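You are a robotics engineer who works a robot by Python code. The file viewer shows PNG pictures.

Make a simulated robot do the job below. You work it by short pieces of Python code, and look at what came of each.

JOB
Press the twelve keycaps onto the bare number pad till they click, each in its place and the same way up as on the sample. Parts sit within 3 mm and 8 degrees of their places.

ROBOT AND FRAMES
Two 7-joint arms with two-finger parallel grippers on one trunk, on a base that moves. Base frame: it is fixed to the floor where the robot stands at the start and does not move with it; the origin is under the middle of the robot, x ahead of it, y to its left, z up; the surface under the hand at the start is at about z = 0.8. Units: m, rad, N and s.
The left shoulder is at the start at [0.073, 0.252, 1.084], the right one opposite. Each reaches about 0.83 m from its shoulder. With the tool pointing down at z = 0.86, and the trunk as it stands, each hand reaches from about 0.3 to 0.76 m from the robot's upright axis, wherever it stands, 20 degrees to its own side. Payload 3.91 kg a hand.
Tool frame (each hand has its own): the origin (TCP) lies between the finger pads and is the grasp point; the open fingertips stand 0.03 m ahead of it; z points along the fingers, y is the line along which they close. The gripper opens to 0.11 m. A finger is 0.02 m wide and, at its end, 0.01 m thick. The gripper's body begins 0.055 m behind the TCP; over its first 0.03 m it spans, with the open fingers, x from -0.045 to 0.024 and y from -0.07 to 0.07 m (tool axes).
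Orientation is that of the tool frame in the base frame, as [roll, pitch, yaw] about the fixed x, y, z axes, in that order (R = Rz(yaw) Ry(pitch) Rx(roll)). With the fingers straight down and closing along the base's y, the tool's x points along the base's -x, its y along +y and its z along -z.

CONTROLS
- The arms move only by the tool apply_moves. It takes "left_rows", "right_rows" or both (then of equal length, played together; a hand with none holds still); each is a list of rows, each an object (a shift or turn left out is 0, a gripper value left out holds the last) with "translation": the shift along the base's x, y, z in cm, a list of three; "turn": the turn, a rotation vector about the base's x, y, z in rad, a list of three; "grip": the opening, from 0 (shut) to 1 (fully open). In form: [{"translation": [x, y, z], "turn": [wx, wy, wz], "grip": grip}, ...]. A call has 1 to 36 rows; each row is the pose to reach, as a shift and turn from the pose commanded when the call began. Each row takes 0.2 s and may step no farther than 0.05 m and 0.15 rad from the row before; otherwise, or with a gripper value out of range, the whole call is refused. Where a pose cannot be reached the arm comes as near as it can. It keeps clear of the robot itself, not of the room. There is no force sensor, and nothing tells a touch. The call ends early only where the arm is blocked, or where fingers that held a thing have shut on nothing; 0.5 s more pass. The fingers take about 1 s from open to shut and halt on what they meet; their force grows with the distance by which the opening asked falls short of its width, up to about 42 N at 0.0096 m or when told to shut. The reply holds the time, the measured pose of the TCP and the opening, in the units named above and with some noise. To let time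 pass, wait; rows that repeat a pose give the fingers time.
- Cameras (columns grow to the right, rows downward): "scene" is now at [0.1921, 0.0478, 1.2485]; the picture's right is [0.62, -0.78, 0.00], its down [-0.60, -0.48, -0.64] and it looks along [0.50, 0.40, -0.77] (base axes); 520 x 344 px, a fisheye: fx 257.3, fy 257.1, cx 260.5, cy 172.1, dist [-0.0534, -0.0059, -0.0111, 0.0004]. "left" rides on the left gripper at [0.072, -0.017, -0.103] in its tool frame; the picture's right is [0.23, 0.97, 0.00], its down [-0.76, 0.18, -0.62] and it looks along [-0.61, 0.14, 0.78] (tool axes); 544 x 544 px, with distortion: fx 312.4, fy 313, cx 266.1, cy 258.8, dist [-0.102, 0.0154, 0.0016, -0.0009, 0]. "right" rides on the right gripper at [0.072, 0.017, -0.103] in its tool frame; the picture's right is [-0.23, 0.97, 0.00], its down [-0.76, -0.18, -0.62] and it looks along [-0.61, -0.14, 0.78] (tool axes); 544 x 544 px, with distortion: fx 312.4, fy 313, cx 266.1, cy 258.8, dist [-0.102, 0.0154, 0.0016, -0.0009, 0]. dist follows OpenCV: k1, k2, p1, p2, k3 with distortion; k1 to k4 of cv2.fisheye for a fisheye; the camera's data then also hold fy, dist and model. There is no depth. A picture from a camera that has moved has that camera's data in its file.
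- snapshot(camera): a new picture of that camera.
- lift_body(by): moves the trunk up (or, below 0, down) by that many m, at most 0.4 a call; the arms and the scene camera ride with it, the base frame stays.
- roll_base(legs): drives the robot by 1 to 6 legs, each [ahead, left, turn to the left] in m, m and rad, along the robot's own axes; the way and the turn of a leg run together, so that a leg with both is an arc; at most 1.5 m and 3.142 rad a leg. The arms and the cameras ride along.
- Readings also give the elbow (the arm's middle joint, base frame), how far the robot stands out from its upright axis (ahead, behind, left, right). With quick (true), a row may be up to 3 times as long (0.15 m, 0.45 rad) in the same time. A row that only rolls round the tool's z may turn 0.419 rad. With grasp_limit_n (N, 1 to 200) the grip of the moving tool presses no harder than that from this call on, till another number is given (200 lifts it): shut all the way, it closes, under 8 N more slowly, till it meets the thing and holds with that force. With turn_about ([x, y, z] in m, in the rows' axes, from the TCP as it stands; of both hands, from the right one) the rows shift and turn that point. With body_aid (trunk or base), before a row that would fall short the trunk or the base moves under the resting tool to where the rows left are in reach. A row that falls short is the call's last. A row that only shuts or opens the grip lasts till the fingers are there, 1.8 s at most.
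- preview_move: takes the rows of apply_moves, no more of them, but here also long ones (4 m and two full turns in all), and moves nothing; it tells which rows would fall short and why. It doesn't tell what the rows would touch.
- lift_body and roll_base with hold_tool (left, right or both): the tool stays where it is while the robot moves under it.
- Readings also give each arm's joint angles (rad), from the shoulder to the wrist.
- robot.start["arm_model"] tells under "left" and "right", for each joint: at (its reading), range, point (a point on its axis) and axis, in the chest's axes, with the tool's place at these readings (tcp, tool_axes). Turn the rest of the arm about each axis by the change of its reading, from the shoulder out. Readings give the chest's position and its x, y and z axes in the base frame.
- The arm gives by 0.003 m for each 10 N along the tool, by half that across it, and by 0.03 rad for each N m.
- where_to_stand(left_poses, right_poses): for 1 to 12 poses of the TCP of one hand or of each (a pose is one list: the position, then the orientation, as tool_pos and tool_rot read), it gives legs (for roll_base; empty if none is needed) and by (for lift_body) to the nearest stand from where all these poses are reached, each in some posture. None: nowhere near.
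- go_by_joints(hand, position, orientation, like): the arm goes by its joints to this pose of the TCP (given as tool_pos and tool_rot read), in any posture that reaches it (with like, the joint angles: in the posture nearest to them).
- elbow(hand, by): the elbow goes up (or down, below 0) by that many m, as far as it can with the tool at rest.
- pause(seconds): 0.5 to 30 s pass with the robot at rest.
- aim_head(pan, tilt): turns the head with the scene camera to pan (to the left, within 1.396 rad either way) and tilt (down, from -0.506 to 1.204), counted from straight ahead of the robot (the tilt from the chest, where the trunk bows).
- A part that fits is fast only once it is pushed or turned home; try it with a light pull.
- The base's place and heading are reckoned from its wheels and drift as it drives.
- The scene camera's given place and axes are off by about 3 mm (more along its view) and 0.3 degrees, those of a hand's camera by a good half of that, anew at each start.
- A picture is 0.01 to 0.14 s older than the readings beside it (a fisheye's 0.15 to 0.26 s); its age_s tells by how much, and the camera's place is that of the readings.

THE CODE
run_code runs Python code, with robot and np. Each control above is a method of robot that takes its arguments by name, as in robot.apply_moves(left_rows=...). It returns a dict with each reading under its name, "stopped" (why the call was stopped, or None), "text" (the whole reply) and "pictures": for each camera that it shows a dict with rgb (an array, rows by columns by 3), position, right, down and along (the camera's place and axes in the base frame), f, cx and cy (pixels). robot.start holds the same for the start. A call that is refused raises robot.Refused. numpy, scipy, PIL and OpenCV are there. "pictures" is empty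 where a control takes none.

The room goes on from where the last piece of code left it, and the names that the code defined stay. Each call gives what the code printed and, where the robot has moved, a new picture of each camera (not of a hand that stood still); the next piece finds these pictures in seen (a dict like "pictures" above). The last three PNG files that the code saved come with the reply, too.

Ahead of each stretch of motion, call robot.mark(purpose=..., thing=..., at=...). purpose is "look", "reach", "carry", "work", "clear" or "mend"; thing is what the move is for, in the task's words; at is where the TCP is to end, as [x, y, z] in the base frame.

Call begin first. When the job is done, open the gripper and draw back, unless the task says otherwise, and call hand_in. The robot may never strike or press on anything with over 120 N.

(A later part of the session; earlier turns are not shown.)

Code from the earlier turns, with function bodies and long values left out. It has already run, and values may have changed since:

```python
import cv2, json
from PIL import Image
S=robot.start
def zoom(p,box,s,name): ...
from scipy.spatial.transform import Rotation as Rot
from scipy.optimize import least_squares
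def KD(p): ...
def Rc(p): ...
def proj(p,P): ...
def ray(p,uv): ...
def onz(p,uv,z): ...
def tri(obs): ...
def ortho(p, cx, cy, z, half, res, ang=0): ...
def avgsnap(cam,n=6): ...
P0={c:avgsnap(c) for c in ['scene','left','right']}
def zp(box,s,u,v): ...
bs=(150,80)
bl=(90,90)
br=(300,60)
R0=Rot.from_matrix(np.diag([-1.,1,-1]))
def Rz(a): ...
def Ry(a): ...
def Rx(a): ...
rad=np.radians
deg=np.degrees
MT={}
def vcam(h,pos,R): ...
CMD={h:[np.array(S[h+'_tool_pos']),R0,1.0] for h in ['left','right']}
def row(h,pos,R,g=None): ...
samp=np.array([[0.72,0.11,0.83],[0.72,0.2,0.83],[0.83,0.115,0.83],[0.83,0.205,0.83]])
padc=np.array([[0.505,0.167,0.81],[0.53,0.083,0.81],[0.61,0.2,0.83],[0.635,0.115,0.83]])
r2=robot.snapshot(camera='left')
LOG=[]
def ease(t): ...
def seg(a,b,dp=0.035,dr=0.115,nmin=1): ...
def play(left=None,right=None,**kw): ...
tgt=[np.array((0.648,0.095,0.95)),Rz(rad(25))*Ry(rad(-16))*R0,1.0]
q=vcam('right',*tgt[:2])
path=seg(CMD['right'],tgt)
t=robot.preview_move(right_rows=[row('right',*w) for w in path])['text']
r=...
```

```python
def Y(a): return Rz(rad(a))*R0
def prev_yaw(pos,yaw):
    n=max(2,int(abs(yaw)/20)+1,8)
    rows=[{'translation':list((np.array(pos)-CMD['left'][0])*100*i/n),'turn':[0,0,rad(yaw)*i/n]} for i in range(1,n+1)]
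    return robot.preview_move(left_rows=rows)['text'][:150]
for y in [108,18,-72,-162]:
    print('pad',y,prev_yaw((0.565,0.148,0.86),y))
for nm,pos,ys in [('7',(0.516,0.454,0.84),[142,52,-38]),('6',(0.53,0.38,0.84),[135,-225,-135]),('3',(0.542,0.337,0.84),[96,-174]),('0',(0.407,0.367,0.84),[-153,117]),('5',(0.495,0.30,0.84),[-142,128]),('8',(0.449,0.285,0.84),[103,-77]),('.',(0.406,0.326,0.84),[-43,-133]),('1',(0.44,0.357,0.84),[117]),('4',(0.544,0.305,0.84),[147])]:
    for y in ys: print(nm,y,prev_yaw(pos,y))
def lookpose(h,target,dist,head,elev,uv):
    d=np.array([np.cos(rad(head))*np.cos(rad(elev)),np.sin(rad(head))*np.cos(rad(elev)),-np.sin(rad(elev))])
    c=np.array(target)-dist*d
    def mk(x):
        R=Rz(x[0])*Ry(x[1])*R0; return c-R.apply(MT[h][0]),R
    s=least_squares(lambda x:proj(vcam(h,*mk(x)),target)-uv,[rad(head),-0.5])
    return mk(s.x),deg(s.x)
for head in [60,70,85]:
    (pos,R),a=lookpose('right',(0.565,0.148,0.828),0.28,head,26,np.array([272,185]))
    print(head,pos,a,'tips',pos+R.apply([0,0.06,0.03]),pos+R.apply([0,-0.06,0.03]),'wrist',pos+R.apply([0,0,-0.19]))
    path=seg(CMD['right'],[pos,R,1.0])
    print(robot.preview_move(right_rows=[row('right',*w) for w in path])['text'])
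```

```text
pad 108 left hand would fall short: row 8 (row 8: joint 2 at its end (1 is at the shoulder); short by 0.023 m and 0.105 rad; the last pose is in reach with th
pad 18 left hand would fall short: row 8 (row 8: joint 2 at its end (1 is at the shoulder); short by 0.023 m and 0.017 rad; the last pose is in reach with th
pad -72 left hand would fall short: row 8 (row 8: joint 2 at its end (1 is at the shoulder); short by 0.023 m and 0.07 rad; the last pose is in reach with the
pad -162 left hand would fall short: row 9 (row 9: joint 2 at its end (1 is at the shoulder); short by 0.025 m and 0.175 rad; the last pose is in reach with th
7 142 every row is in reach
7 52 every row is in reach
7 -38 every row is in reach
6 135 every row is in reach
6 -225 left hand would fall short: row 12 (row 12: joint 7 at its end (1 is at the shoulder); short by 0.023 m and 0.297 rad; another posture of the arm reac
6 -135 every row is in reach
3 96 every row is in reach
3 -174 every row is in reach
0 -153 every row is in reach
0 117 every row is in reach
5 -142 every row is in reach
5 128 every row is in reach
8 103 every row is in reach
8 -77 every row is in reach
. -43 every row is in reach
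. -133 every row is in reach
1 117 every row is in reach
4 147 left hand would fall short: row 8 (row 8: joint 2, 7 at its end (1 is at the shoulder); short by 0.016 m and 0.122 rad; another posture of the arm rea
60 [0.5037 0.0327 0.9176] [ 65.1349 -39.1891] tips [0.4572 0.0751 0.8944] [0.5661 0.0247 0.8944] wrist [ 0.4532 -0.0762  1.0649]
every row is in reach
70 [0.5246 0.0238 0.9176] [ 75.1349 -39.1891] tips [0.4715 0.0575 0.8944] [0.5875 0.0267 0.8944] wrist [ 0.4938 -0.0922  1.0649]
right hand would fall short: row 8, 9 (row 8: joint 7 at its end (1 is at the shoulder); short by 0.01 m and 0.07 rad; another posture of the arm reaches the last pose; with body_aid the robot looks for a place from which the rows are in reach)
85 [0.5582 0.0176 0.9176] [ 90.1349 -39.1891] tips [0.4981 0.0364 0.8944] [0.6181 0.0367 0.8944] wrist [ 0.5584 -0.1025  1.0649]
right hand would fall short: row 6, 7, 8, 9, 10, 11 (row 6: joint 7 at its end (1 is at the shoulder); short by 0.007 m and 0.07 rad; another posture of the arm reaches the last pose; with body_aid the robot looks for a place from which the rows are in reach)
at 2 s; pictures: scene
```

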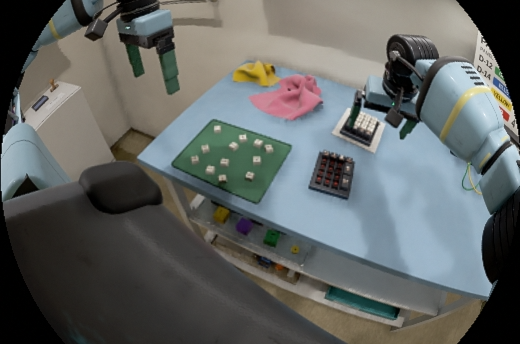

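```python
def prev_full(pos,yaw):
    n=max(int(abs(yaw)/20)+1,8)
    rows=[{'translation':list((np.array(pos)-CMD['left'][0])*100*i/n),'turn':[0,0,rad(yaw)*i/n]} for i in range(1,n+1)]
    return robot.preview_move(left_rows=rows)
print(prev_full((0.565,0.148,0.86),-72))
print(prev_full((0.52,0.2,0.86),-72))
def pose6(pos,R): return list(map(float,pos))+list(map(float,R.as_euler('xyz')))
print(robot.where_to_stand(left_poses=[pose6((0.6,0.138,0.85),Y(18)),pose6((0.54,0.12,0.85),Y(-72)),pose6((0.54,0.12,0.9),Y(-162)),pose6((0.405,0.42,0.84),Y(-35)),pose6((0.516,0.454,0.84),Y(-38)),pose6((0.405,0.326,0.84),Y(-43))]))
AM=S['arm_model']
def fk(h,q,rd=S):
    m=AM[h]; T=np.eye(4); pts=[]
    for i in range(7):
        a=np.array(m['axis'][i]);a/=np.linalg.norm(a);p=np.array(m['point'][i])
        pts.append(T[:3,:3]@p+T[:3,3])
        R=Rot.from_rotvec(a*(q[i]-m['at'][i])).as_matrix(); A=np.eye(4);A[:3,:3]=R;A[:3,3]=p-R@p; T=T@A
    C=np.array(rd['chest axes']).T; c=np.array(rd['chest position'])
    return c+C@(T[:3,:3]@m['tcp']+T[:3,3]), Rot.from_matrix(C@T[:3,:3]@np.array(m['tool_axes']).T), [c+C@p for p in pts]
print(fk('right',r0['right_joint angles'])[0] if 'r0' in globals() else fk('right',LOG[-1][2]['right_joint angles'])[0])
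def ik(h,pos,R,q0,ez=None):
    rg=np.array(AM[h]['range'])
    def f(q):
        p,Rq,pts=fk(h,q); e=np.r_[(p-pos)*10,(Rq*R.inv()).as_rotvec(),(q-q0)*0.003]
        return e if ez is None else np.r_[e,(pts[3][2]-ez)*0.3]
    s=least_squares(f,np.clip(q0,rg[:,0]+.01,rg[:,1]-.01),bounds=(rg[:,0],rg[:,1]))
    return s.x,np.abs(s.fun[:6]).max(),fk(h,s.x)[2][3]
q0=np.array(S['left_joint angles'])
for pos in [(0.6,0.138,0.85),(0.54,0.12,0.85),(0.405,0.326,0.84),(0.516,0.454,0.84)]:
    for ez in [1.2,1.1,1.0,0.93]:
        print(pos,ez,ik('left',np.array(pos),Y(0),q0,ez))
```

```text
{'stopped': None, 'text': 'left hand would fall short: row 8 (row 8: joint 2 at its end (1 is at the shoulder); short by 0.023 m and 0.07 rad; the last pose is in reach with the trunk moved by -0.05 m; with body_aid the robot looks for a place from which the rows are in reach)', 'left hand would fall short': 'row 8 (row 8: joint 2 at its end (1 is at the shoulder); short by 0.023 m and 0.07 rad; the last pose is in reach with the trunk moved by -0.05 m; with body_aid the robot looks for a place from which the rows are in reach)', 'pictures': {}}
{'stopped': None, 'text': 'every row is in reach', 'every row is in reach': '', 'pictures': {}}
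{'stopped': None, 'text': 'legs: [[0.075, 0.0, 0.0]]\nby: 0.0', 'legs': [[0.075, 0.0, 0.0]], 'by': 0.0, 'pictures': {}}
[0.6478 0.0927 0.948 ]
(0.6, 0.138, 0.85) 1.2 (array([-1.1206,  2.5656,  1.5601,  1.5306,  1.4789, -1.311 ,  0.9607]), np.float64(0.15083436329656366), array([0.3675, 0.4081, 1.0581]))
(0.6, 0.138, 0.85) 1.1 (array([-1.1258,  2.5656,  1.5676,  1.5306,  1.4744, -1.3155,  0.9603]), np.float64(0.15080914152695266), array([0.3674, 0.4081, 1.0569]))
(0.6, 0.138, 0.85) 1.0 (array([-1.1309,  2.5656,  1.5751,  1.5307,  1.47  , -1.3199,  0.9599]), np.float64(0.1508132855835688), array([0.3672, 0.4081, 1.0556]))
(0.6, 0.138, 0.85) 0.93 (array([-1.1345,  2.5656,  1.5804,  1.5307,  1.4668, -1.323 ,  0.9596]), np.float64(0.15083490457791582), array([0.3671, 0.4081, 1.0546]))
(0.54, 0.12, 0.85) 1.2 (array([-1.1179,  2.5656,  1.5518,  1.7016,  1.4795, -1.4018,  1.1299]), np.float64(0.09772107415186881), array([0.3675, 0.4081, 1.0587]))
(0.54, 0.12, 0.85) 1.1 (array([-1.1278,  2.5656,  1.5649,  1.7015,  1.4724, -1.4106,  1.1292]), np.float64(0.09759298196117096), array([0.3673, 0.4081, 1.0562]))
(0.54, 0.12, 0.85) 1.0 (array([-1.1376,  2.5656,  1.578 ,  1.7016,  1.4652, -1.4193,  1.1283]), np.float64(0.09758707193114932), array([0.367 , 0.4081, 1.0537]))
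(0.54, 0.12, 0.85) 0.93 (array([-1.1446,  2.5656,  1.5872,  1.7017,  1.4602, -1.4252,  1.1277]), np.float64(0.0976556866094566), array([0.3668, 0.4081, 1.0519]))
(0.405, 0.326, 0.84) 1.2 (array([-0.2783,  2.1664,  0.4464,  2.2009,  1.6516, -0.9765,  0.9702]), np.float64(8.6309552602002e-06), array([0.2357, 0.5202, 1.2   ]))
(0.405, 0.326, 0.84) 1.1 (array([-0.8166,  1.9182,  1.1374,  2.2009,  1.4933, -1.3419,  0.9708]), np.float64(9.09601006396936e-06), array([0.2116, 0.5556, 1.102 ]))
(0.405, 0.326, 0.84) 1.0 (array([-1.1519,  1.891 ,  1.5217,  2.2009,  1.4438, -1.462 ,  0.9583]), np.float64(0.0001019024183727094), array([0.2053, 0.5584, 1.0672]))
(0.405, 0.326, 0.84) 0.93 (array([-1.1519,  1.8911,  1.5217,  2.2009,  1.4438, -1.4621,  0.9584]), np.float64(0.0002121524040936434), array([0.2053, 0.5584, 1.0672]))
(0.516, 0.454, 0.84) 1.2 (array([-0.3583,  2.2623,  0.3362,  1.5976,  2.0637, -0.9401,  0.2902]), np.float64(5.9450476277152566e-06), array([0.2627, 0.502 , 1.1997]))
(0.516, 0.454, 0.84) 1.1 (array([-0.8453,  1.9802,  1.157 ,  1.5978,  1.6404, -1.3274,  0.4127]), np.float64(3.941707078514156e-06), array([0.2304, 0.5463, 1.102 ]))
(0.516, 0.454, 0.84) 1.0 (array([-1.1519,  1.955 ,  1.5672,  1.5977,  1.5226, -1.4575,  0.414 ]), np.float64(0.00010297591122786692), array([0.2247, 0.5492, 1.0662]))
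(0.516, 0.454, 0.84) 0.93 (array([-1.1519,  1.9551,  1.5672,  1.5976,  1.5226, -1.4576,  0.414 ]), np.float64(0.00021228336617267217), array([0.2247, 0.5492, 1.0662]))
at 2 s; pictures: scene
```

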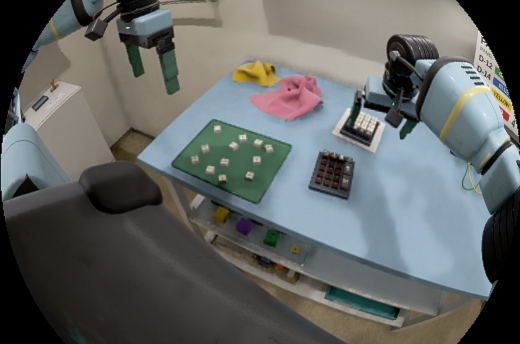

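```python
(pos,R),a=lookpose('right',(0.565,0.148,0.828),0.29,58,26,np.array([272,185]))
path=seg(CMD['right'],[pos,R,1.0])
t=robot.preview_move(right_rows=[row('right',*w) for w in path])['text']; print(pos,t)
qa=np.array([2.3,1.1,-2.0,2.0,1.6,-1.3,0.0])
for p_,y_ in [((0.6,0.138,0.85),-72),((0.54,0.12,0.85),-72),((0.445,0.425,0.95),-35),((0.405,0.42,0.84),-35),((0.405,0.326,0.84),-43)]:
    print(p_,ik('left',np.array(p_),Y(y_),qa,1.12))
if t.startswith('every'):
    robot.mark(purpose='clear',thing='the bare number pad',at=list(pos))
    r=play(right=path); print(r['right_joint angles'])
    PO=avgsnap('right',10)
    zoom(PO,(180,120,380,260),6,'a.png')
```

```text
[0.4949 0.0273 0.922 ] every row is in reach
(0.6, 0.138, 0.85) (array([ 2.2552,  0.3815, -1.9558,  1.3299,  1.7887, -1.287 , -0.3658]), np.float64(1.4348543481343783e-05), array([0.3906, 0.3502, 1.1198]))
(0.54, 0.12, 0.85) (array([ 2.2551,  0.4557, -1.9079,  1.6098,  1.6955, -1.2955, -0.1419]), np.float64(6.871526921525741e-06), array([0.3826, 0.3731, 1.1199]))
(0.445, 0.425, 0.95) (array([ 2.5422,  1.3353, -1.8986,  1.9317,  1.696 , -1.624 , -0.0275]), np.float64(1.1940929835977916e-06), array([0.1727, 0.569 , 1.12  ]))
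(0.405, 0.42, 0.84) (array([ 2.7979,  1.37  , -2.5135,  2.0816,  1.554 , -1.2787,  0.0414]), np.float64(1.6688821957493734e-05), array([0.1531, 0.5746, 1.119 ]))
(0.405, 0.326, 0.84) (array([ 2.4679,  1.1938, -2.1725,  2.2005,  1.5191, -1.2795,  0.2245]), np.float64(4.70894893289444e-06), array([0.2153, 0.5523, 1.1197]))
right t=3.6 cmd [0.4949 0.0273 0.922 ] meas-cmd mm [ 0.8 -2.5 -0.3] rot deg [ 0.36 -0.05  0.13] w 0.1101
[1.988, 0.496, -1.484, 1.965, -1.925, 0.998, -2.712]
at 4 s; pictures: scene, right, a.png
```

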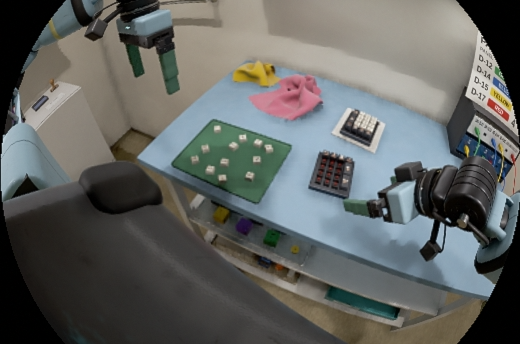

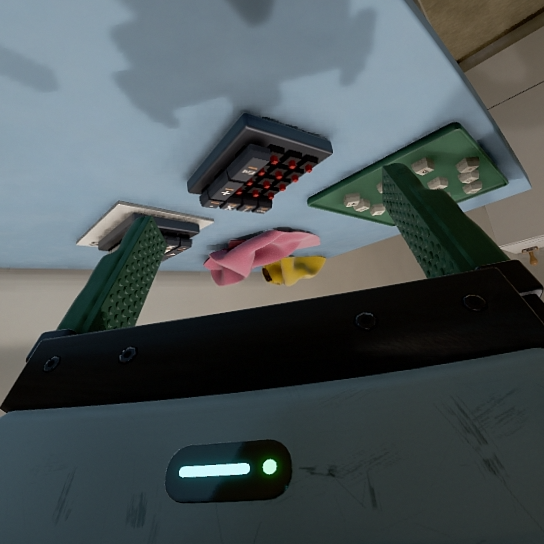

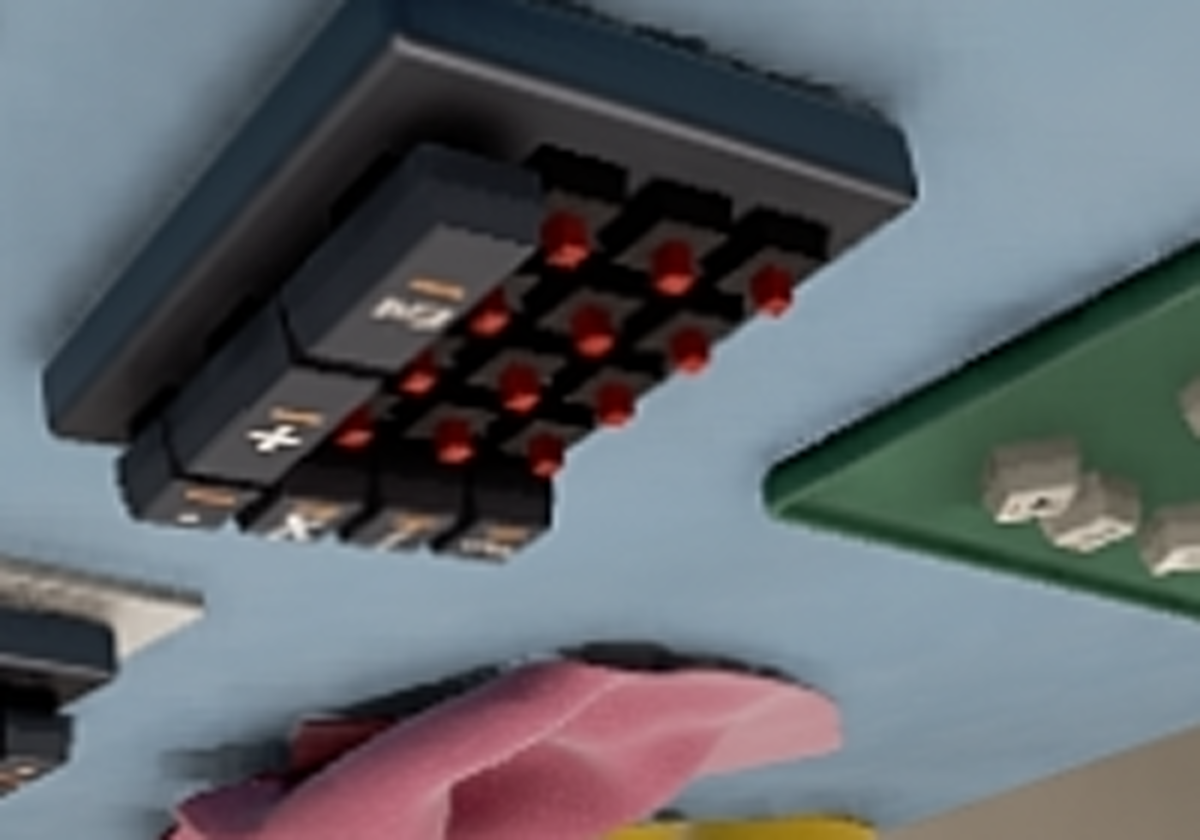

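```python
caps0={'7':(97,323,140),'6':(483,244,-135),'3':(683,190,-174),'4':(844,181,147),'2':(486,421,93),'5':(866,423,-52),'00':(243,668,55),'1':(592,684,117),'8':(950,655,103),'9':(278,880,-35),'0':(538,867,-63),'.':(744,872,47)}
CAP={k:np.array([0.47-(v[1]-549.5)*0.0002,0.365-(v[0]-549.5)*0.0002,0.815,v[2]]) for k,v in caps0.items()}
print(CAP)
pos=np.r_[CAP['00'][:2],0.95]; yaw=CAP['00'][3]-90
ql,e,el=ik('left',pos,Y(yaw),np.array([1.5,1.2,-0.9,1.9,1.6,-1.6,0.0]),1.04); print(ql,e,el)
robot.mark(purpose='reach',thing='keycap 00',at=list(pos))
p6=pose6(pos,Y(yaw))
r=robot.go_by_joints(hand='left',position=p6[:3],orientation=p6[3:],like=list(map(float,ql)))
print(r['text'])
CMD['left']=[pos,Y(yaw),1.0]
PL1=avgsnap('left',10)
q=vcam('left',pos,Y(yaw)); print((PL1['position']-q['position'])*1e3,deg(Rot.from_matrix(Rc(PL1).T@Rc(q)).as_rotvec()))
Image.fromarray(ortho(PL1,0.47,0.365,0.815,0.11,0.0002)).save('b.png')
```

```text
{'7': array([  0.5153,   0.4555,   0.815 , 140.    ]), '6': array([   0.5311,    0.3783,    0.815 , -135.    ]), '3': array([   0.5419,    0.3383,    0.815 , -174.    ]), '4': array([  0.5437,   0.3061,   0.815 , 147.    ]), '2': array([ 0.4957,  0.3777,  0.815 , 93.    ]), '5': array([  0.4953,   0.3017,   0.815 , -52.    ]), '00': array([ 0.4463,  0.4263,  0.815 , 55.    ]), '1': array([  0.4431,   0.3565,   0.815 , 117.    ]), '8': array([  0.4489,   0.2849,   0.815 , 103.    ]), '9': array([  0.4039,   0.4193,   0.815 , -35.    ]), '0': array([  0.4065,   0.3673,   0.815 , -63.    ]), '.': array([ 0.4055,  0.3261,  0.815 , 47.    ])}
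[ 1.5601  1.2598 -0.7423  1.9248  1.5194 -1.9067 -0.0224] 1.48740132060959e-06 [0.188  0.5626 1.0402]
time_s: 6.2
left_tool_pos: [0.4467, 0.4259, 0.9499]
left_tool_rot: [3.138, -0.004, 2.531]
left_gripper_width: 0.11
left_joint angles: [1.548, 1.255, -0.724, 1.927, 1.513, -1.918, -0.023]
left_elbow: [0.1885, 0.5635, 1.0374]
right_tool_pos: [0.4961, 0.025, 0.9216]
right_tool_rot: [3.138, 0.688, -2.043]
right_gripper_width: 0.1101
right_joint angles: [1.99, 0.494, -1.484, 1.963, -1.922, 1.0, -2.712]
right_elbow: [0.3786, -0.3857, 1.0499]
trunk travel left (down, up): [-0.348, 0.166]
robot x, y, heading: [-0.0028, 0.0047, -0.001]
stands out: [0.566, 0.307, 0.637, 0.445]
chest position: [0.0562, -0.0, 1.0946]
chest axes: [[0.8581, 0.0, -0.5134], [0.0, 1.0, 0.0], [0.5134, 0.0, 0.8581]]
head pan, tilt: [0.675, 0.883]
[ 0.135   0.9346 -1.5431] [ 0.1678  0.0561 -0.1035]
at 6 s; pictures: scene, left, b.png
```

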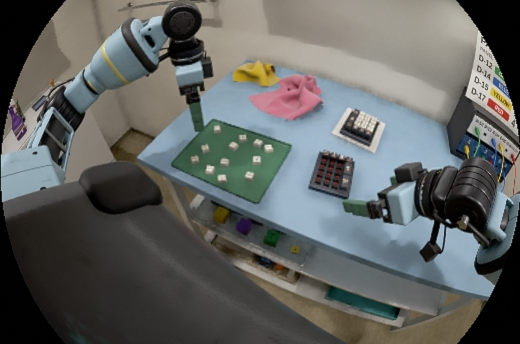

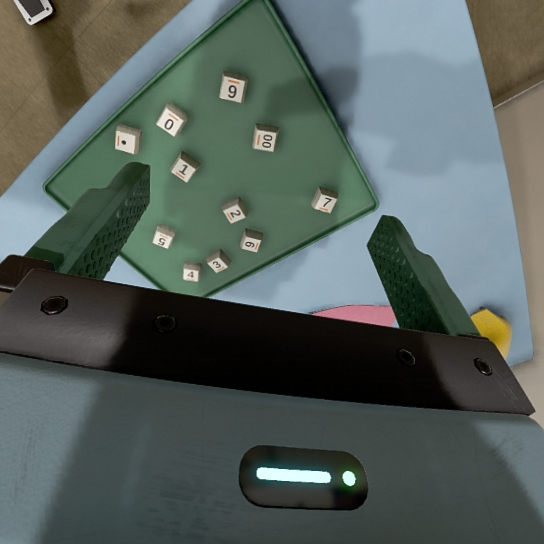

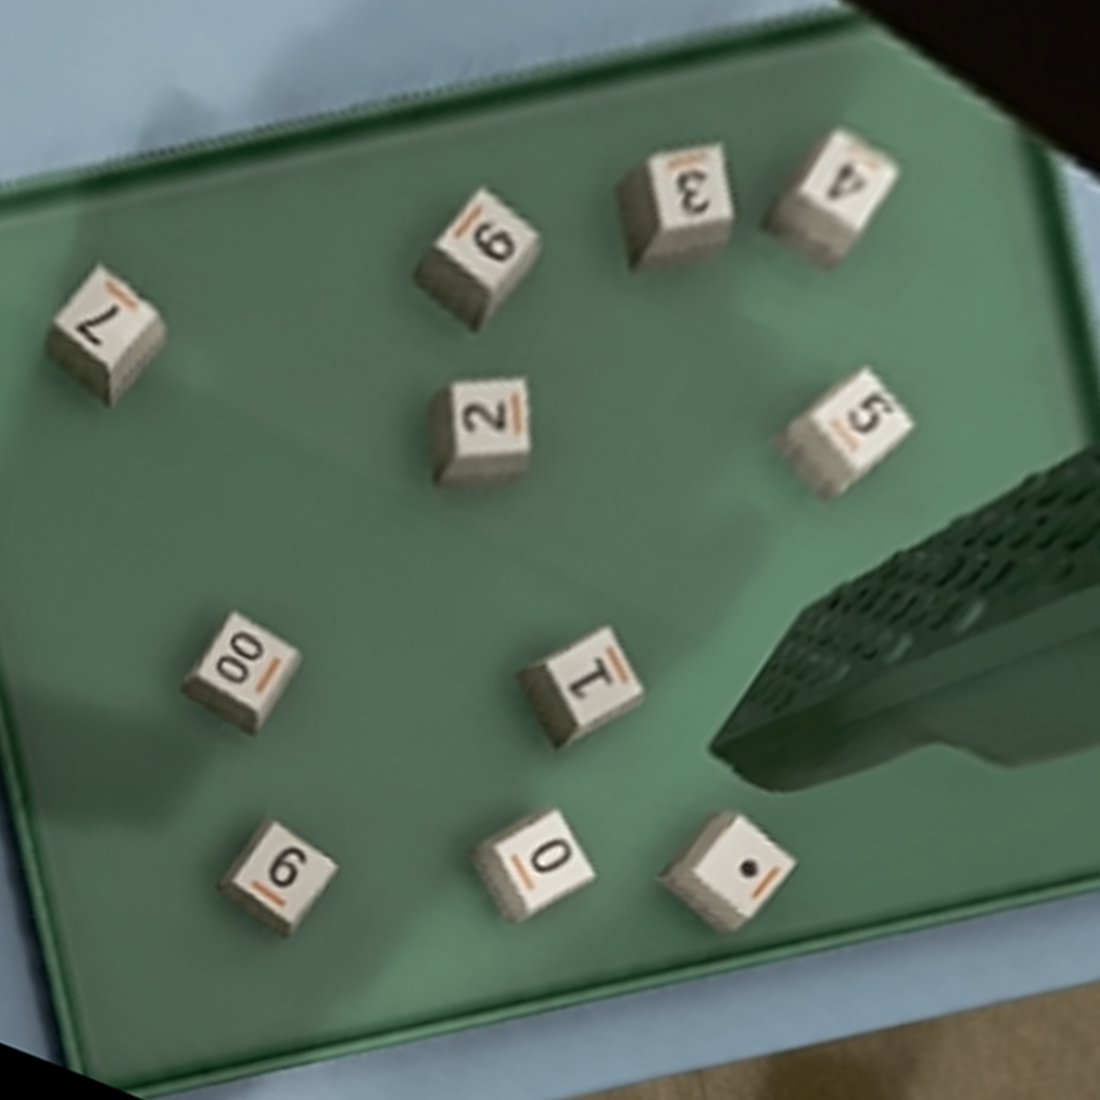

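```python
from scipy.ndimage import map_coordinates, gaussian_filter
def sq(wx,wy,z): return np.array([[wx/2,wy/2,z],[-wx/2,wy/2,z],[-wx/2,-wy/2,z],[wx/2,-wy/2,z]])
def solid(levels,pos,R,lab):
    # levels: (wx,wy,z) bottom to top -> faces (pts,label)
    L=[R.apply(sq(*l))+pos for l in levels]; F=[]
    for k in range(len(L)-1):
        for i in range(4):
            j=(i+1)%4; F.append((np.array([L[k][i],L[k][j],L[k+1][j],L[k+1][i]]),(lab,k,i)))
    F.append((L[-1],(lab,'top'))); return F
def cover(uv,X,Yg,soft=1.0):
    a=0
    for i in range(len(uv)): a+=uv[i-1,0]*uv[i,1]-uv[i,0]*uv[i-1,1]
    sg=np.sign(a); m=np.ones_like(X)
    for i in range(len(uv)):
        e=uv[i]-uv[i-1]; n=sg*np.array([-e[1],e[0]])/(np.hypot(*e)+1e-9)
        m=m*np.clip(((X-uv[i,0])*n[0]+(Yg-uv[i,1])*n[1])/soft+.5,0,1)
    return m
def render(p,solids,box,ss=3,sig=0.5):
    x0,y0,x1,y1=box; W=(x1-x0)*ss;H=(y1-y0)*ss
    X,Yg=np.meshgrid(x0+(np.arange(W)+.5)/ss-.5,y0+(np.arange(H)+.5)/ss-.5)
    free=np.ones((H,W)); out={}
    for F in solids:   # near to far
        uvs=[(proj(p,P),l) for P,l in F if np.dot(np.cross(P[1]-P[0],P[2]-P[1]),p['position']-P[0])>0]
        if not uvs: continue
        al=np.vstack([u for u,l in uvs]); a=np.maximum(((al.min(0)-[x0,y0]-1)*ss).astype(int),0); b=np.minimum(((al.max(0)-[x0,y0]+2)*ss).astype(int),[W,H])
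        if (b<=a).any(): continue
        sl=np.s_[a[1]:b[1],a[0]:b[0]]; tot=0
        for u,l in uvs:
            m=cover(u,X[sl],Yg[sl],1/ss); out.setdefault(l,np.zeros((H,W)))[sl]+=m*free[sl]; tot=tot+m
        free[sl]*=np.clip(1-tot,0,1)
    out['bg']=free
    return {l:cv2.GaussianBlur(m.reshape(H//ss,ss,W//ss,ss).mean((1,3)),(5,5),sig) for l,m in out.items()}
def resid(p,solids,box,w=None,ret=False):
    M=render(p,solids,box); x0,y0,x1,y1=box
    I=p['rgb'][y0:y1,x0:x1].reshape(-1,3).astype(float)
    gx,gy=np.meshgrid(np.linspace(-1,1,x1-x0),np.linspace(-1,1,y1-y0))
    A=np.stack([m.ravel() for m in M.values()]+[(M['bg']*g).ravel() for g in (gx,gy,gx*gx,gy*gy,gx*gy)],1)
    w=np.ones(len(I)) if w is None else w.ravel()
    Aw=A*w[:,None]
    c=np.linalg.solve(Aw.T@Aw+1e-3*np.eye(A.shape[1]),Aw.T@(I*w[:,None]))
    if ret: return np.clip(A@c,0,255).reshape(y1-y0,x1-x0,3).astype(np.uint8)
    return ((A@c-I)*w[:,None]).ravel()
def gn(f,x,h,it=8):
    x=np.array(x,float);h=np.array(h,float); r=f(x)
    for k in range(it):
        J=np.stack([(f(x+h*e)-f(x-h*e))/2 for e in np.eye(len(x))],1)
        s=max(4,2.5*np.std(r[r!=0])); w=1/np.sqrt(1+(r/s)**2)
        d=-np.linalg.lstsq(J*w[:,None],r*w,rcond=None)[0]; d=d*min(1,6/np.abs(d).max())
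        x=x+d*h; r=f(x)
        if np.abs(d).max()<0.06: break
    return x,np.sqrt(np.mean(r[r!=0]**2))
def bbox(p,P,m=4):
    u=proj(p,P).reshape(-1,2); H,W=p['rgb'].shape[:2]
    return (int(max(0,u[:,0].min()-m)),int(max(0,u[:,1].min()-m)),int(min(W,u[:,0].max()+m+1)),int(min(H,u[:,1].max()+m+1)))
def pmask(p,P,box,dil=0):
    m=np.zeros((box[3]-box[1],box[2]-box[0]),np.uint8)
    u=cv2.convexHull(((proj(p,P)-box[:2])*16).round().astype(np.int32)); cv2.fillConvexPoly(m,u,1,shift=4)
    if dil: m=cv2.dilate(m,cv2.getStructuringElement(cv2.MORPH_ELLIPSE,(2*dil+1,2*dil+1)))
    return m.astype(float)
CG=np.array([0.018,0.0145,0.010,0.004])  # base, top, height, skirt
def capsolid(pos,R,g=None,lab='cap',ex=0):
    g=CG if g is None else g
    return solid([(g[0]+ex,g[0],-g[2]),(g[0]+ex,g[0],-g[2]+g[3]),(g[1]+ex,g[1],0)],np.array(pos),R,lab)
def allp(F): return np.vstack([P for P,l in F])
def capwin(p,pos,R):
    P=allp(capsolid(pos,R)); box=bbox(p,P,5)
    return box,pmask(p,P,box,4)*(1-pmask(p,R.apply(sq(.0115,.0105,0))+pos,box))
def fitcap(p,c,it=2):
    c=np.array(c,float)
    for k in range(it):
        box,w=capwin(p,c[:3],Rz(rad(c[3])))
        x,e=gn(lambda x:resid(p,[capsolid([x[0],x[1],c[2]],Rz(rad(x[2])))],box,w),c[[0,1,3]],[1.5e-4,1.5e-4,1])
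        c[[0,1,3]]=x
    return c,e
import time; t0=time.time()
C1={k:fitcap(PL1,CAP[k]+[0.0012,0,0,0])[0] for k in CAP}
ks=['00','7','6','2','1','3']; wins={k:capwin(PL1,C1[k][:3],Rz(rad(C1[k][3]))) for k in ks}
def f(x): return np.concatenate([resid(PL1,[capsolid([x[4+3*i],x[5+3*i],0.815],Rz(rad(x[6+3*i])),x[:4])],*wins[k]) for i,k in enumerate(ks)])
x,e=gn(f,np.r_[CG,np.concatenate([C1[k][[0,1,3]] for k in ks])],[2e-4]*4+[1.5e-4,1.5e-4,1]*len(ks))
print(x[:4]*1e3,e,time.time()-t0)
for k in C1: print(k,C1[k])
Image.fromarray(np.vstack([np.hstack([ortho(PL1,*C1[k][:3],0.014,0.0001,rad(C1[k][3])) for k in rw]) for rw in [['7','8','9'],['4','5','6'],['1','2','3'],['0','00','.']]])).save('a.png')
zoom(PL1,(200,60,350,260),6,'b.png')
```

```text
[17.8669 14.5914 11.6832  5.7587] 4.982884580028415 9.946373462677002
7 [  0.5166   0.4539   0.815  140.3648]
6 [   0.5321    0.3776    0.815  -129.2323]
3 [   0.5425    0.3368    0.815  -169.293 ]
4 [  0.544    0.3052   0.815  146.7232]
2 [ 0.4965  0.3768  0.815  93.8429]
5 [  0.4962   0.3025   0.815  -49.5343]
00 [ 0.4476  0.4258  0.815  58.7176]
1 [  0.4446   0.3561   0.815  118.7562]
8 [  0.4494   0.284    0.815  109.7329]
9 [  0.4054   0.4184   0.815  -35.4914]
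0 [  0.4081   0.3662   0.815  -60.2765]
. [ 0.4066  0.326   0.815  49.6582]
at 6 s; pictures: a.png, b.png
```

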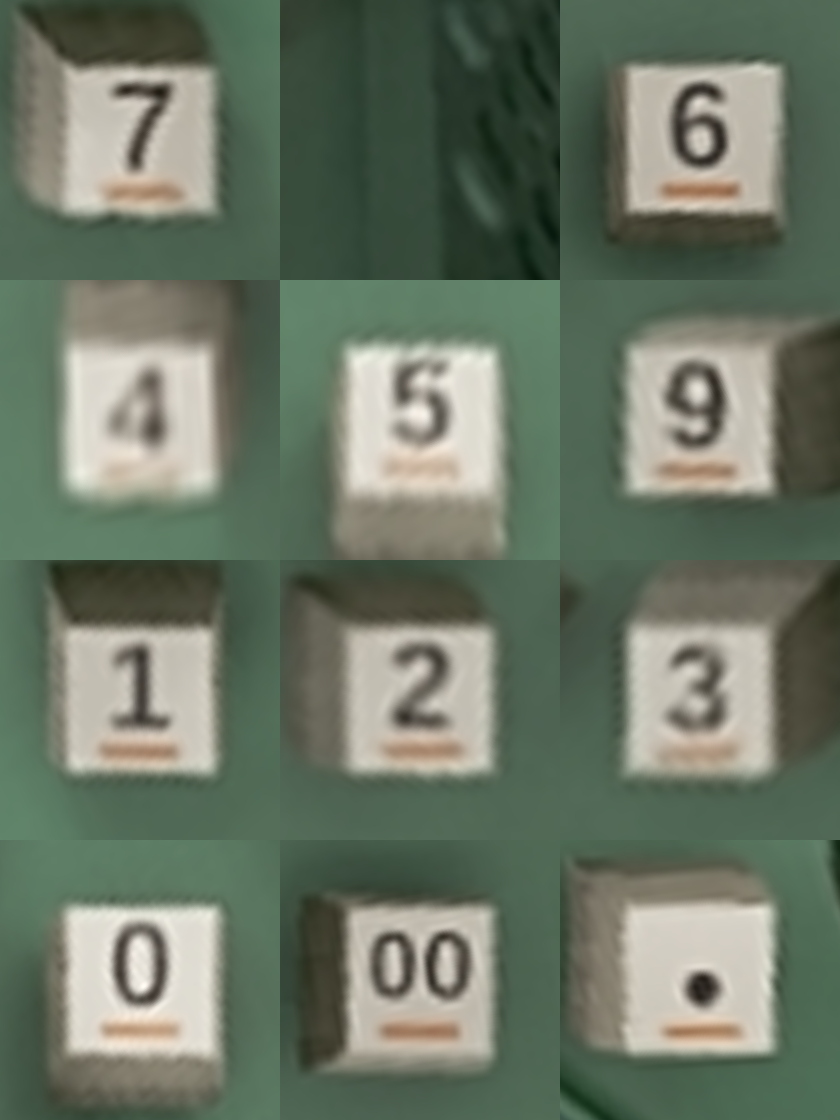

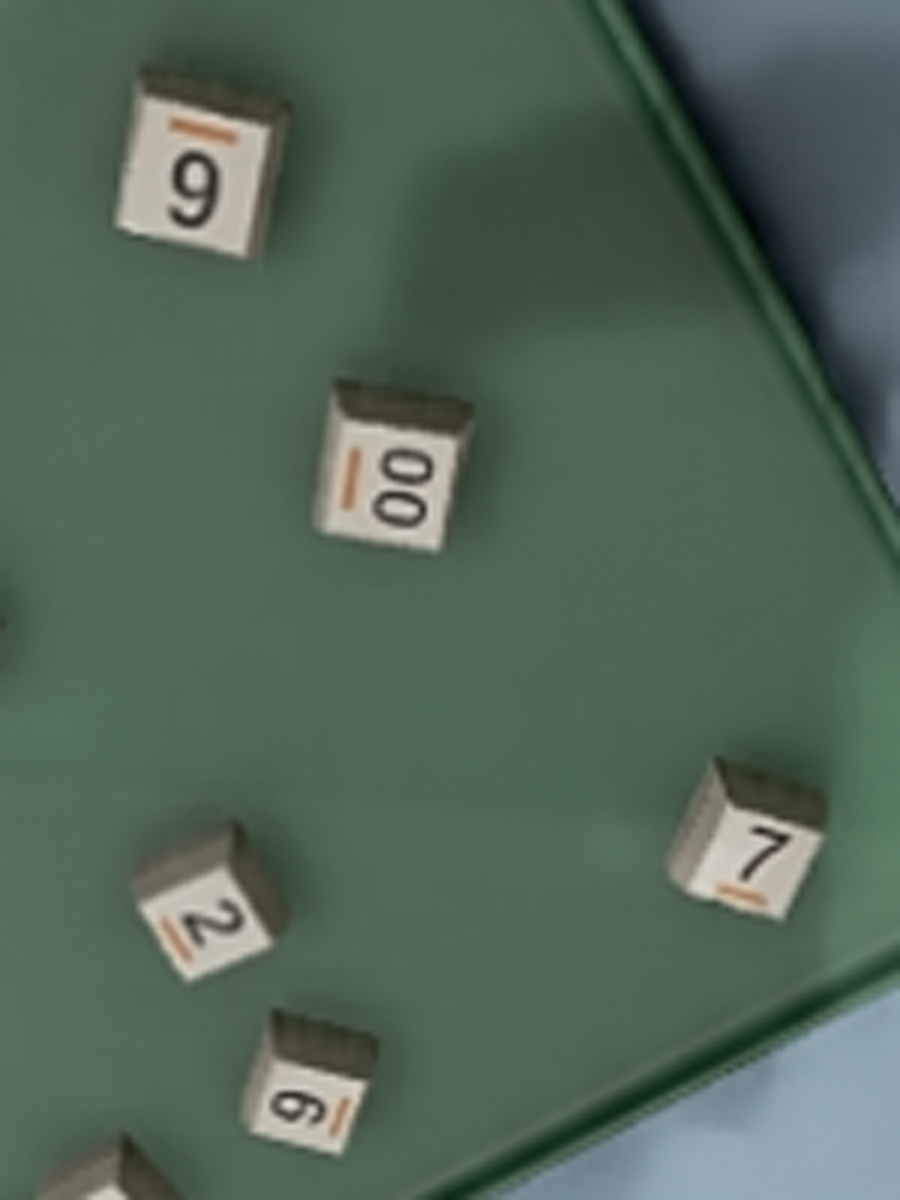

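```python
C1['6'],C1['9']=C1['9'],C1['6']; CAP['6'],CAP['9']=CAP['9'],CAP['6']
CG=np.array([0.018,0.0146,0.0117,0.0057])
C0={k:fitcap(P0['left'],np.r_[CAP[k][:3],C1[k][3] if k!='8' else 103])[0] for k in CAP}
for k in C0: print(k,C0[k],((C1[k]-C0[k])*[1e3,1e3,1e3,1]).round(1))
C1['8']=C0['8']+np.mean([C1[k]-C0[k] for k in ['.','1','4']],0)*[1,1,1,0]
CAP={k:v.copy() for k,v in C1.items()}
def G(mm): return mm/110
c=CAP['00']; tgt=[np.r_[c[:2],0.857],Y(c[3]-90),G(27)]
robot.mark(purpose='reach',thing='keycap 00',at=list(tgt[0]))
r=play(left=seg(CMD['left'],tgt,nmin=5)); print(r['left_joint angles'])
VIEWS=[(P0['left'],[np.array(S['left_tool_pos']),R0,1.0]),(PL1,[np.array([0.4463,0.4263,0.95]),Y(-35),1.0])]
def look(n=6):
    p=avgsnap('left',n); VIEWS.append((p,list(CMD['left'])))
    Rt=CMD['left'][1]
    print('cam in cmd tool',Rt.inv().apply(p['position']-CMD['left'][0])*1e3)
    return p
PL2=look(10); PO2=avgsnap('right')
zoom(PL2,(170,130,370,290),6,'a.png')
```

```text
7 [  0.5153   0.455    0.815  141.0615] [ 1.3 -1.1  0.  -0.7]
6 [  0.4038   0.4195   0.815  -35.558 ] [ 1.6 -1.1  0.   0.1]
3 [   0.5418    0.3374    0.815  -168.7137] [ 0.7 -0.6  0.  -0.6]
4 [  0.5434   0.3057   0.815  148.3104] [ 0.6 -0.5  0.  -1.6]
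2 [ 0.4955  0.3778  0.815  95.2911] [ 1.1 -1.   0.  -1.4]
5 [  0.4951   0.3027   0.815  -49.8259] [ 1.  -0.2  0.   0.3]
00 [ 0.4462  0.427   0.815  58.7593] [ 1.4 -1.1  0.  -0. ]
1 [  0.4432   0.3568   0.815  118.4725] [ 1.4 -0.7  0.   0.3]
8 [  0.4494   0.2846   0.815  109.2902] [-0.  -0.6  0.   0.4]
9 [   0.5311    0.3784    0.815  -129.2663] [ 1.1 -0.8  0.   0. ]
0 [  0.4063   0.367    0.815  -60.4317] [ 1.8 -0.9  0.   0.2]
. [ 0.4053  0.3268  0.815  50.1229] [ 1.3 -0.7  0.  -0.5]
left t=7.6 cmd [0.4476 0.4258 0.857 ] meas-cmd mm [ 1.3 -0.3 -0.1] rot deg [-0.15  0.16  0.19] w 0.0275
[1.347, 1.271, -0.785, 1.929, 1.396, -1.684, 0.019]
cam in cmd tool [  71.5829  -16.0226 -103.    ]
at 8 s; pictures: scene, left, a.png
```

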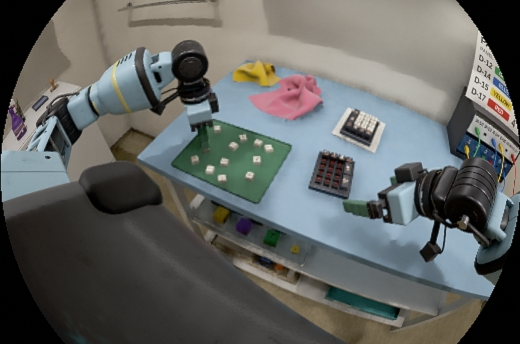

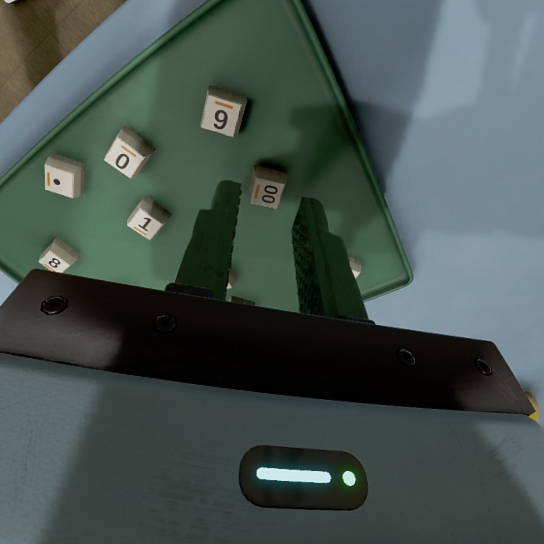

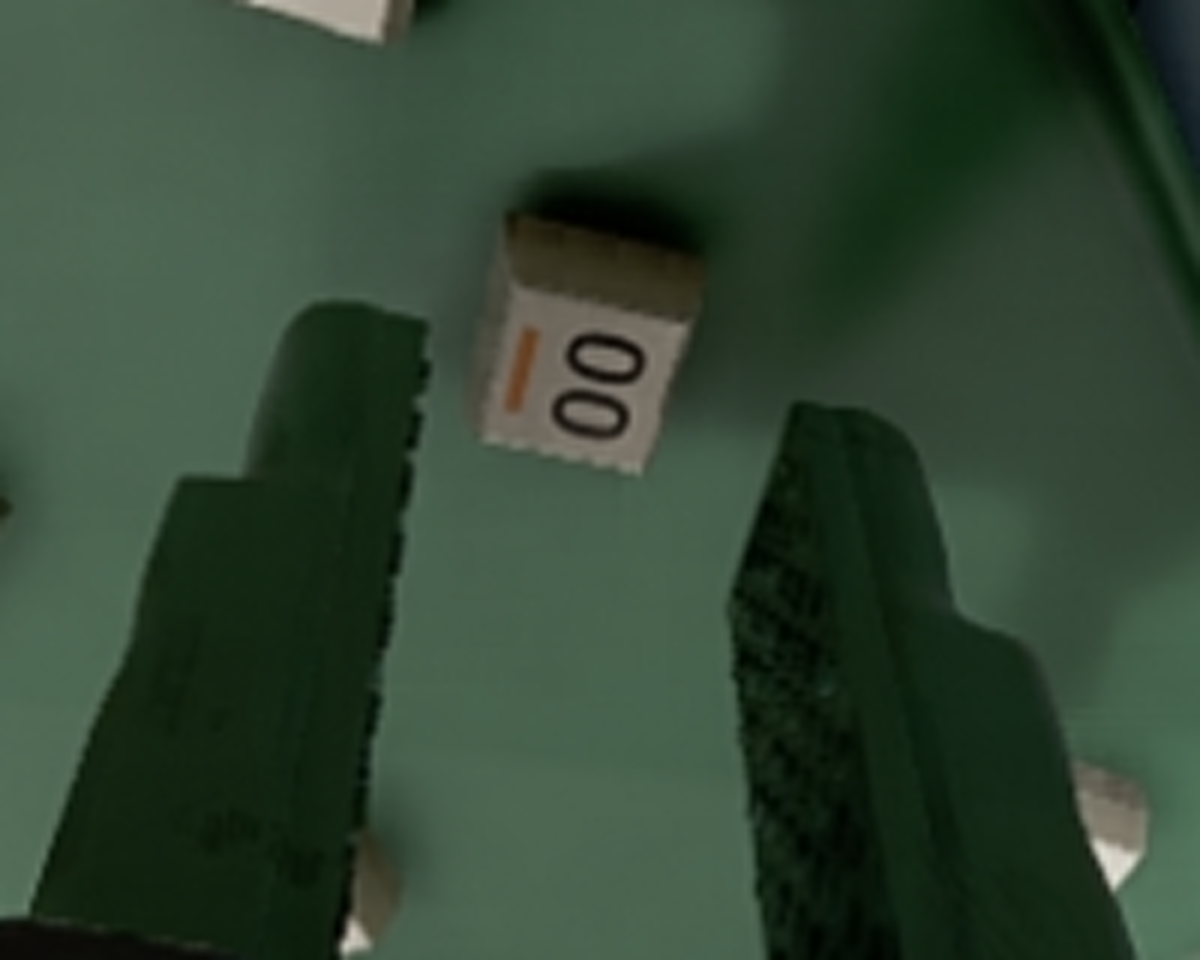

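```python
Ms=[Rc(p)@c[1].as_matrix() for p,c in VIEWS]
Mm=Rot.from_matrix(Ms).mean().as_matrix(); print(Mm)
MT['left']=(np.array([0.072,-0.017,-0.103]),Mm)
def vview(p,c):
    q=vcam('left',c[0],c[1]); q['rgb']=p['rgb']; return q
TC=vcam('left',np.zeros(3),R0)  # tool frame flipped: z up, x away from the camera
def overlay(p,box,s,polys,name=None,gam=1.0,rot=False):
    x0,y0,x1,y1=box
    im=(255*(p['rgb'][y0:y1,x0:x1]/255.)**gam).astype(np.uint8)
    c=cv2.resize(im,None,fx=s,fy=s,interpolation=cv2.INTER_CUBIC)
    for P in polys:
        u=((proj(p,P)-[x0,y0]+.5)*s-.5)*16
        cv2.polylines(c,[u.round().astype(np.int32)],True,(0,255,255),1,cv2.LINE_AA,4)
    if rot: c=c[::-1,::-1].copy()
    if name: Image.fromarray(c).save(name)
    return c
def tv(p): q=dict(TC); q['rgb']=p['rgb']; return q
def fing(w,o=(0,0,0)): return [np.array([[-.01,s*w/2,-.03],[.01,s*w/2,-.03],[.01,s*w/2,-.01],[-.01,s*w/2,-.01]])+o for s in(1,-1)]
a=[overlay(tv(PL1),(120,145,170,215),10,fing(.11),gam=.6),overlay(tv(PL1),(355,200,405,270),10,fing(.11),gam=.6)]
b=[overlay(tv(PL2),(210,165,260,235),10,fing(.0273),gam=.6),overlay(tv(PL2),(280,180,330,250),10,fing(.0273),gam=.6)]
Image.fromarray(np.hstack(a)).save('a.png');Image.fromarray(np.hstack(b)).save('b.png')
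vs=[vview(*v) for v in VIEWS]
for k in ['00','6','0','.','1']:
    cs=[fitcap(v,CAP[k])[0] for v in vs]
    print(k,cs[2],tri([(v,proj(v,c[:3])) for v,c in zip(vs,cs)]),tri([(v,proj(v,c[:3])) for v,c in zip(vs[1:],cs[1:])])[0])
```

```text
[[ 0.2282  0.9736 -0.0004]
 [-0.7626  0.1785 -0.6217]
 [-0.6052  0.1422  0.7832]]
00 [ 0.4463  0.4263  0.815  58.3215] (array([0.4461, 0.426 , 0.8164]), [array([-0.1, -0.3]), array([ 0.82, -0.42]), array([-0.71,  1.07])]) [0.4473 0.4254 0.8127]
6 [  0.4037   0.419    0.815  -35.5136] (array([0.4042, 0.4181, 0.8127]), [array([-0.42,  0.21]), array([ 0.83, -1.03]), array([-0.73,  0.42])]) [0.4062 0.4157 0.8003]
0 [  0.4062   0.3667   0.815  -61.1873] (array([0.4067, 0.3652, 0.8127]), [array([-0.49,  0.38]), array([ 0.46, -1.15]), array([-0.31,  0.29])]) [0.4079 0.3623 0.807 ]
. [ 0.4046  0.3268  0.815  50.0428] (array([0.4057, 0.3248, 0.8136]), [array([-0.02, -0.58]), array([ 0.54, -0.48]), array([-0.11,  1.76])]) [0.4061 0.3214 0.8086]
1 [  0.4427   0.3565   0.815  116.4191] (array([0.4432, 0.3565, 0.8161]), [array([-0.2 , -0.65]), array([ 0.78, -0.56]), array([-0.12,  1.82])]) [0.4453 0.3529 0.8093]
at 8 s; pictures: a.png, b.png
```

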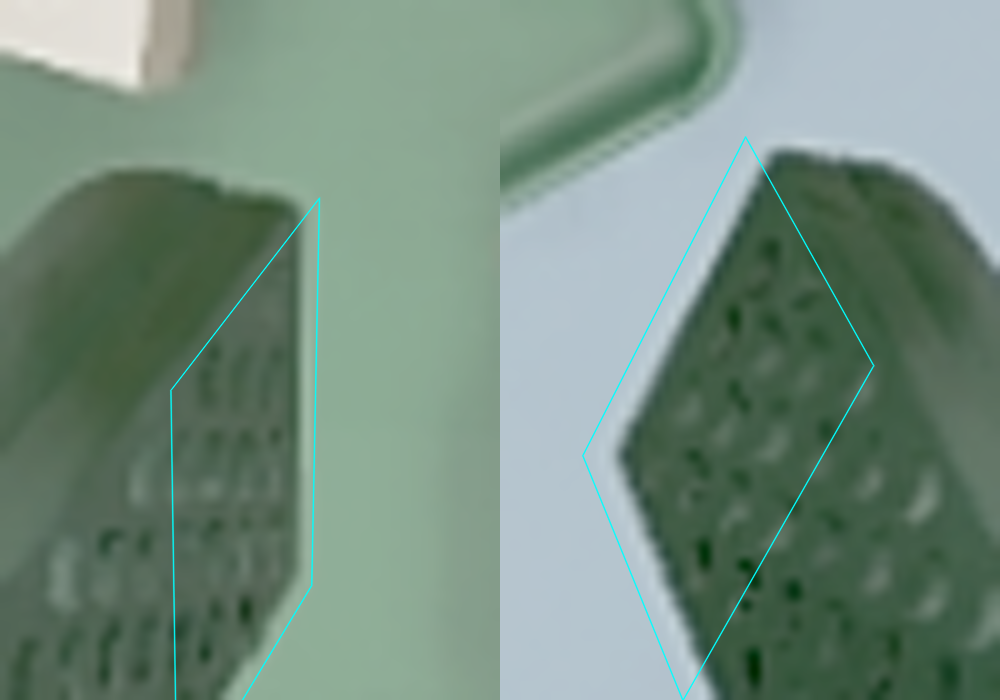

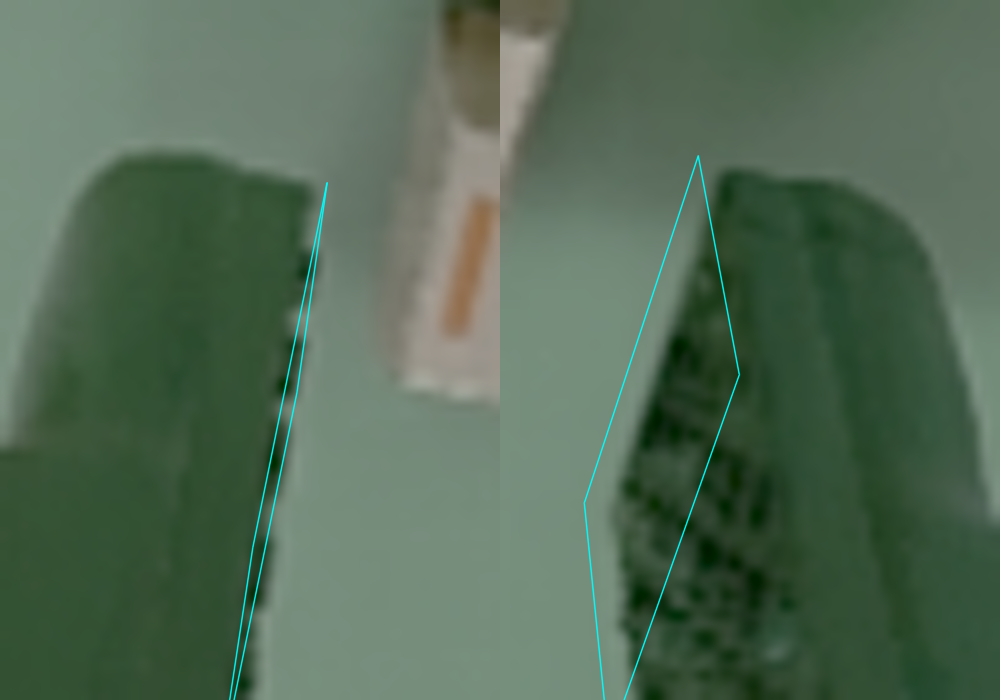

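```python
fo=[(.11,-1,-1,zp((120,145),10,302,205)),(.11,-1,1,zp((120,145),10,300,575)),(.11,1,-1,zp((355,200),10,273,147)),(.11,1,1,zp((355,200),10,117,457)),(.0273,-1,-1,zp((210,165),10,313,187)),(.0273,1,-1,zp((280,180),10,222,168)),(.0273,1,1,zp((280,180),10,113,510))]
s=least_squares(lambda x:np.concatenate([proj(TC,[x[0]+sx*x[3],x[1]+sy*(w/2+x[4]),x[2]])-uv for w,sy,sx,uv in fo]),[0,0,-.03,.01,.001]); print(s.x*1e3,s.fun.round(2))
def tool_of(p,h='left'):
    R=Rot.from_matrix(Rc(p).T@MT[h][1]); return p['position']-R.apply(MT[h][0]),R
def dcam(p,d):
    q=dict(p); q['position']=p['position']+d[:3]; M=Rc(p)@Rot.from_rotvec(d[3:6]).as_matrix().T; q['right'],q['down'],q['along']=M; return q
def meancam(p,c):
    q=vview(p,c); d=np.r_[q['position']-p['position'],Rot.from_matrix(Rc(q).T@Rc(p)).as_rotvec()]
    return dcam(p,d*0.35)
OBS=[]
def addobs(p,ks):
    o={}
    for k in ks:
        c,e=fitcap(p,CAP[k]); o[k]=(proj(p,c[:3]),c[3],e)
    OBS.append((p,o)); print({k:(round(v[1]-CAP[k][3],1),round(v[2],1)) for k,v in o.items()})
addobs(P0['left'],[k for k in CAP if k not in('5',)])
addobs(meancam(*VIEWS[1]),[k for k in CAP if k!='8'])
addobs(meancam(*VIEWS[2]),['00','6','0','.','1'])
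def BA():
    ks=list(CAP); n=len(ks)
    def f(x):
        r=[]
        for i,(p,o) in enumerate(OBS):
            d=x[2*n+1+6*i:2*n+7+6*i]; q=dcam(p,d); r+=[d[:3]/0.0008,d[3:]/0.003]
            P=np.array([[x[2*ks.index(k)],x[2*ks.index(k)+1],x[2*n]] for k in o])
            r.append(((proj(q,P)-np.array([v[0] for v in o.values()]))/0.15).ravel())
        return np.concatenate(r)
    x0=np.r_[np.concatenate([CAP[k][:2] for k in ks]),CAP['00'][2],np.zeros(6*len(OBS))]
    s=least_squares(f,x0,x_scale=1e-3,loss='soft_l1',f_scale=2); x=s.x
    for i,k in enumerate(ks): CAP[k][:3]=[x[2*i],x[2*i+1],x[2*n]]
    D=x[2*n+1:].reshape(-1,6)
    print('z',x[2*n],'rms',np.sqrt(np.mean(s.fun**2)),'last d',(D[-1]*1e3).round(1))
    return dcam(OBS[-1][0],D[-1])
q=BA(); tp,tR=tool_of(q)
print(tp,deg((tR*CMD['left'][1].inv()).as_rotvec()),'tip',tp+tR.apply([0,0,.03]),CAP['00'])
print(fitcap(q,CAP['00']))
ks=['00','6','0','.','1']; wins={k:capwin(q,CAP[k][:3],Rz(rad(CAP[k][3]))) for k in ks}
def f(x): return np.concatenate([resid(q,[capsolid([x[4+3*i],x[5+3*i],CAP[k][2]],Rz(rad(x[6+3*i])),x[:4])],*wins[k]) for i,k in enumerate(ks)])
x,e=gn(f,np.r_[CG,np.concatenate([CAP[k][[0,1,3]] for k in ks])],[2e-4]*4+[1.5e-4,1.5e-4,1]*len(ks))
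print(x[:4]*1e3,e)
zoom(PL2,(35,120,185,280),7,'a.png')
```

```text
[ -0.3518   0.3999 -29.2185   9.6344   0.8831] [ 0.1  -0.25 -0.34  0.29 -0.02  0.32 -0.35  0.08  0.21  0.04  0.33  0.09 -0.   -0.57]
{'7': (np.float64(0.7), np.float64(5.0)), '6': (np.float64(-2.3), np.float64(11.0)), '3': (np.float64(0.4), np.float64(4.9)), '4': (np.float64(1.6), np.float64(4.8)), '2': (np.float64(1.5), np.float64(5.5)), '00': (np.float64(0.1), np.float64(5.7)), '1': (np.float64(-0.3), np.float64(4.2)), '8': (np.float64(0.0), np.float64(6.5)), '9': (np.float64(-0.1), np.float64(4.6)), '0': (np.float64(-0.3), np.float64(5.4)), '.': (np.float64(0.5), np.float64(6.1))}
{'7': (np.float64(-0.0), np.float64(6.5)), '6': (np.float64(-0.0), np.float64(6.2)), '3': (np.float64(0.0), np.float64(4.6)), '4': (np.float64(0.2), np.float64(8.0)), '2': (np.float64(0.0), np.float64(4.3)), '5': (np.float64(-0.1), np.float64(5.1)), '00': (np.float64(-0.0), np.float64(4.6)), '1': (np.float64(0.1), np.float64(4.9)), '9': (np.float64(0.1), np.float64(4.3)), '0': (np.float64(-0.1), np.float64(7.0)), '.': (np.float64(0.1), np.float64(6.7))}
{'00': (np.float64(-0.3), np.float64(6.4)), '6': (np.float64(0.0), np.float64(10.0)), '0': (np.float64(-0.8), np.float64(15.3)), '.': (np.float64(0.4), np.float64(8.4)), '1': (np.float64(-2.2), np.float64(15.1))}
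z 0.8148772789476846 rms 0.6347660427332397 last d [ 0.3 -0.2 -0.3 -2.6  1.2  1.5]
[0.4484 0.4258 0.8567] [-0.2316  0.071   0.1419] tip [0.4484 0.4257 0.8267] [ 0.4469  0.4262  0.8149 58.7176]
(array([ 0.447 ,  0.4261,  0.8149, 58.5622]), np.float64(6.408523431136527))
[17.6513 14.7175 10.9267  5.191 ] 11.222070213652803
at 8 s; pictures: a.png
```

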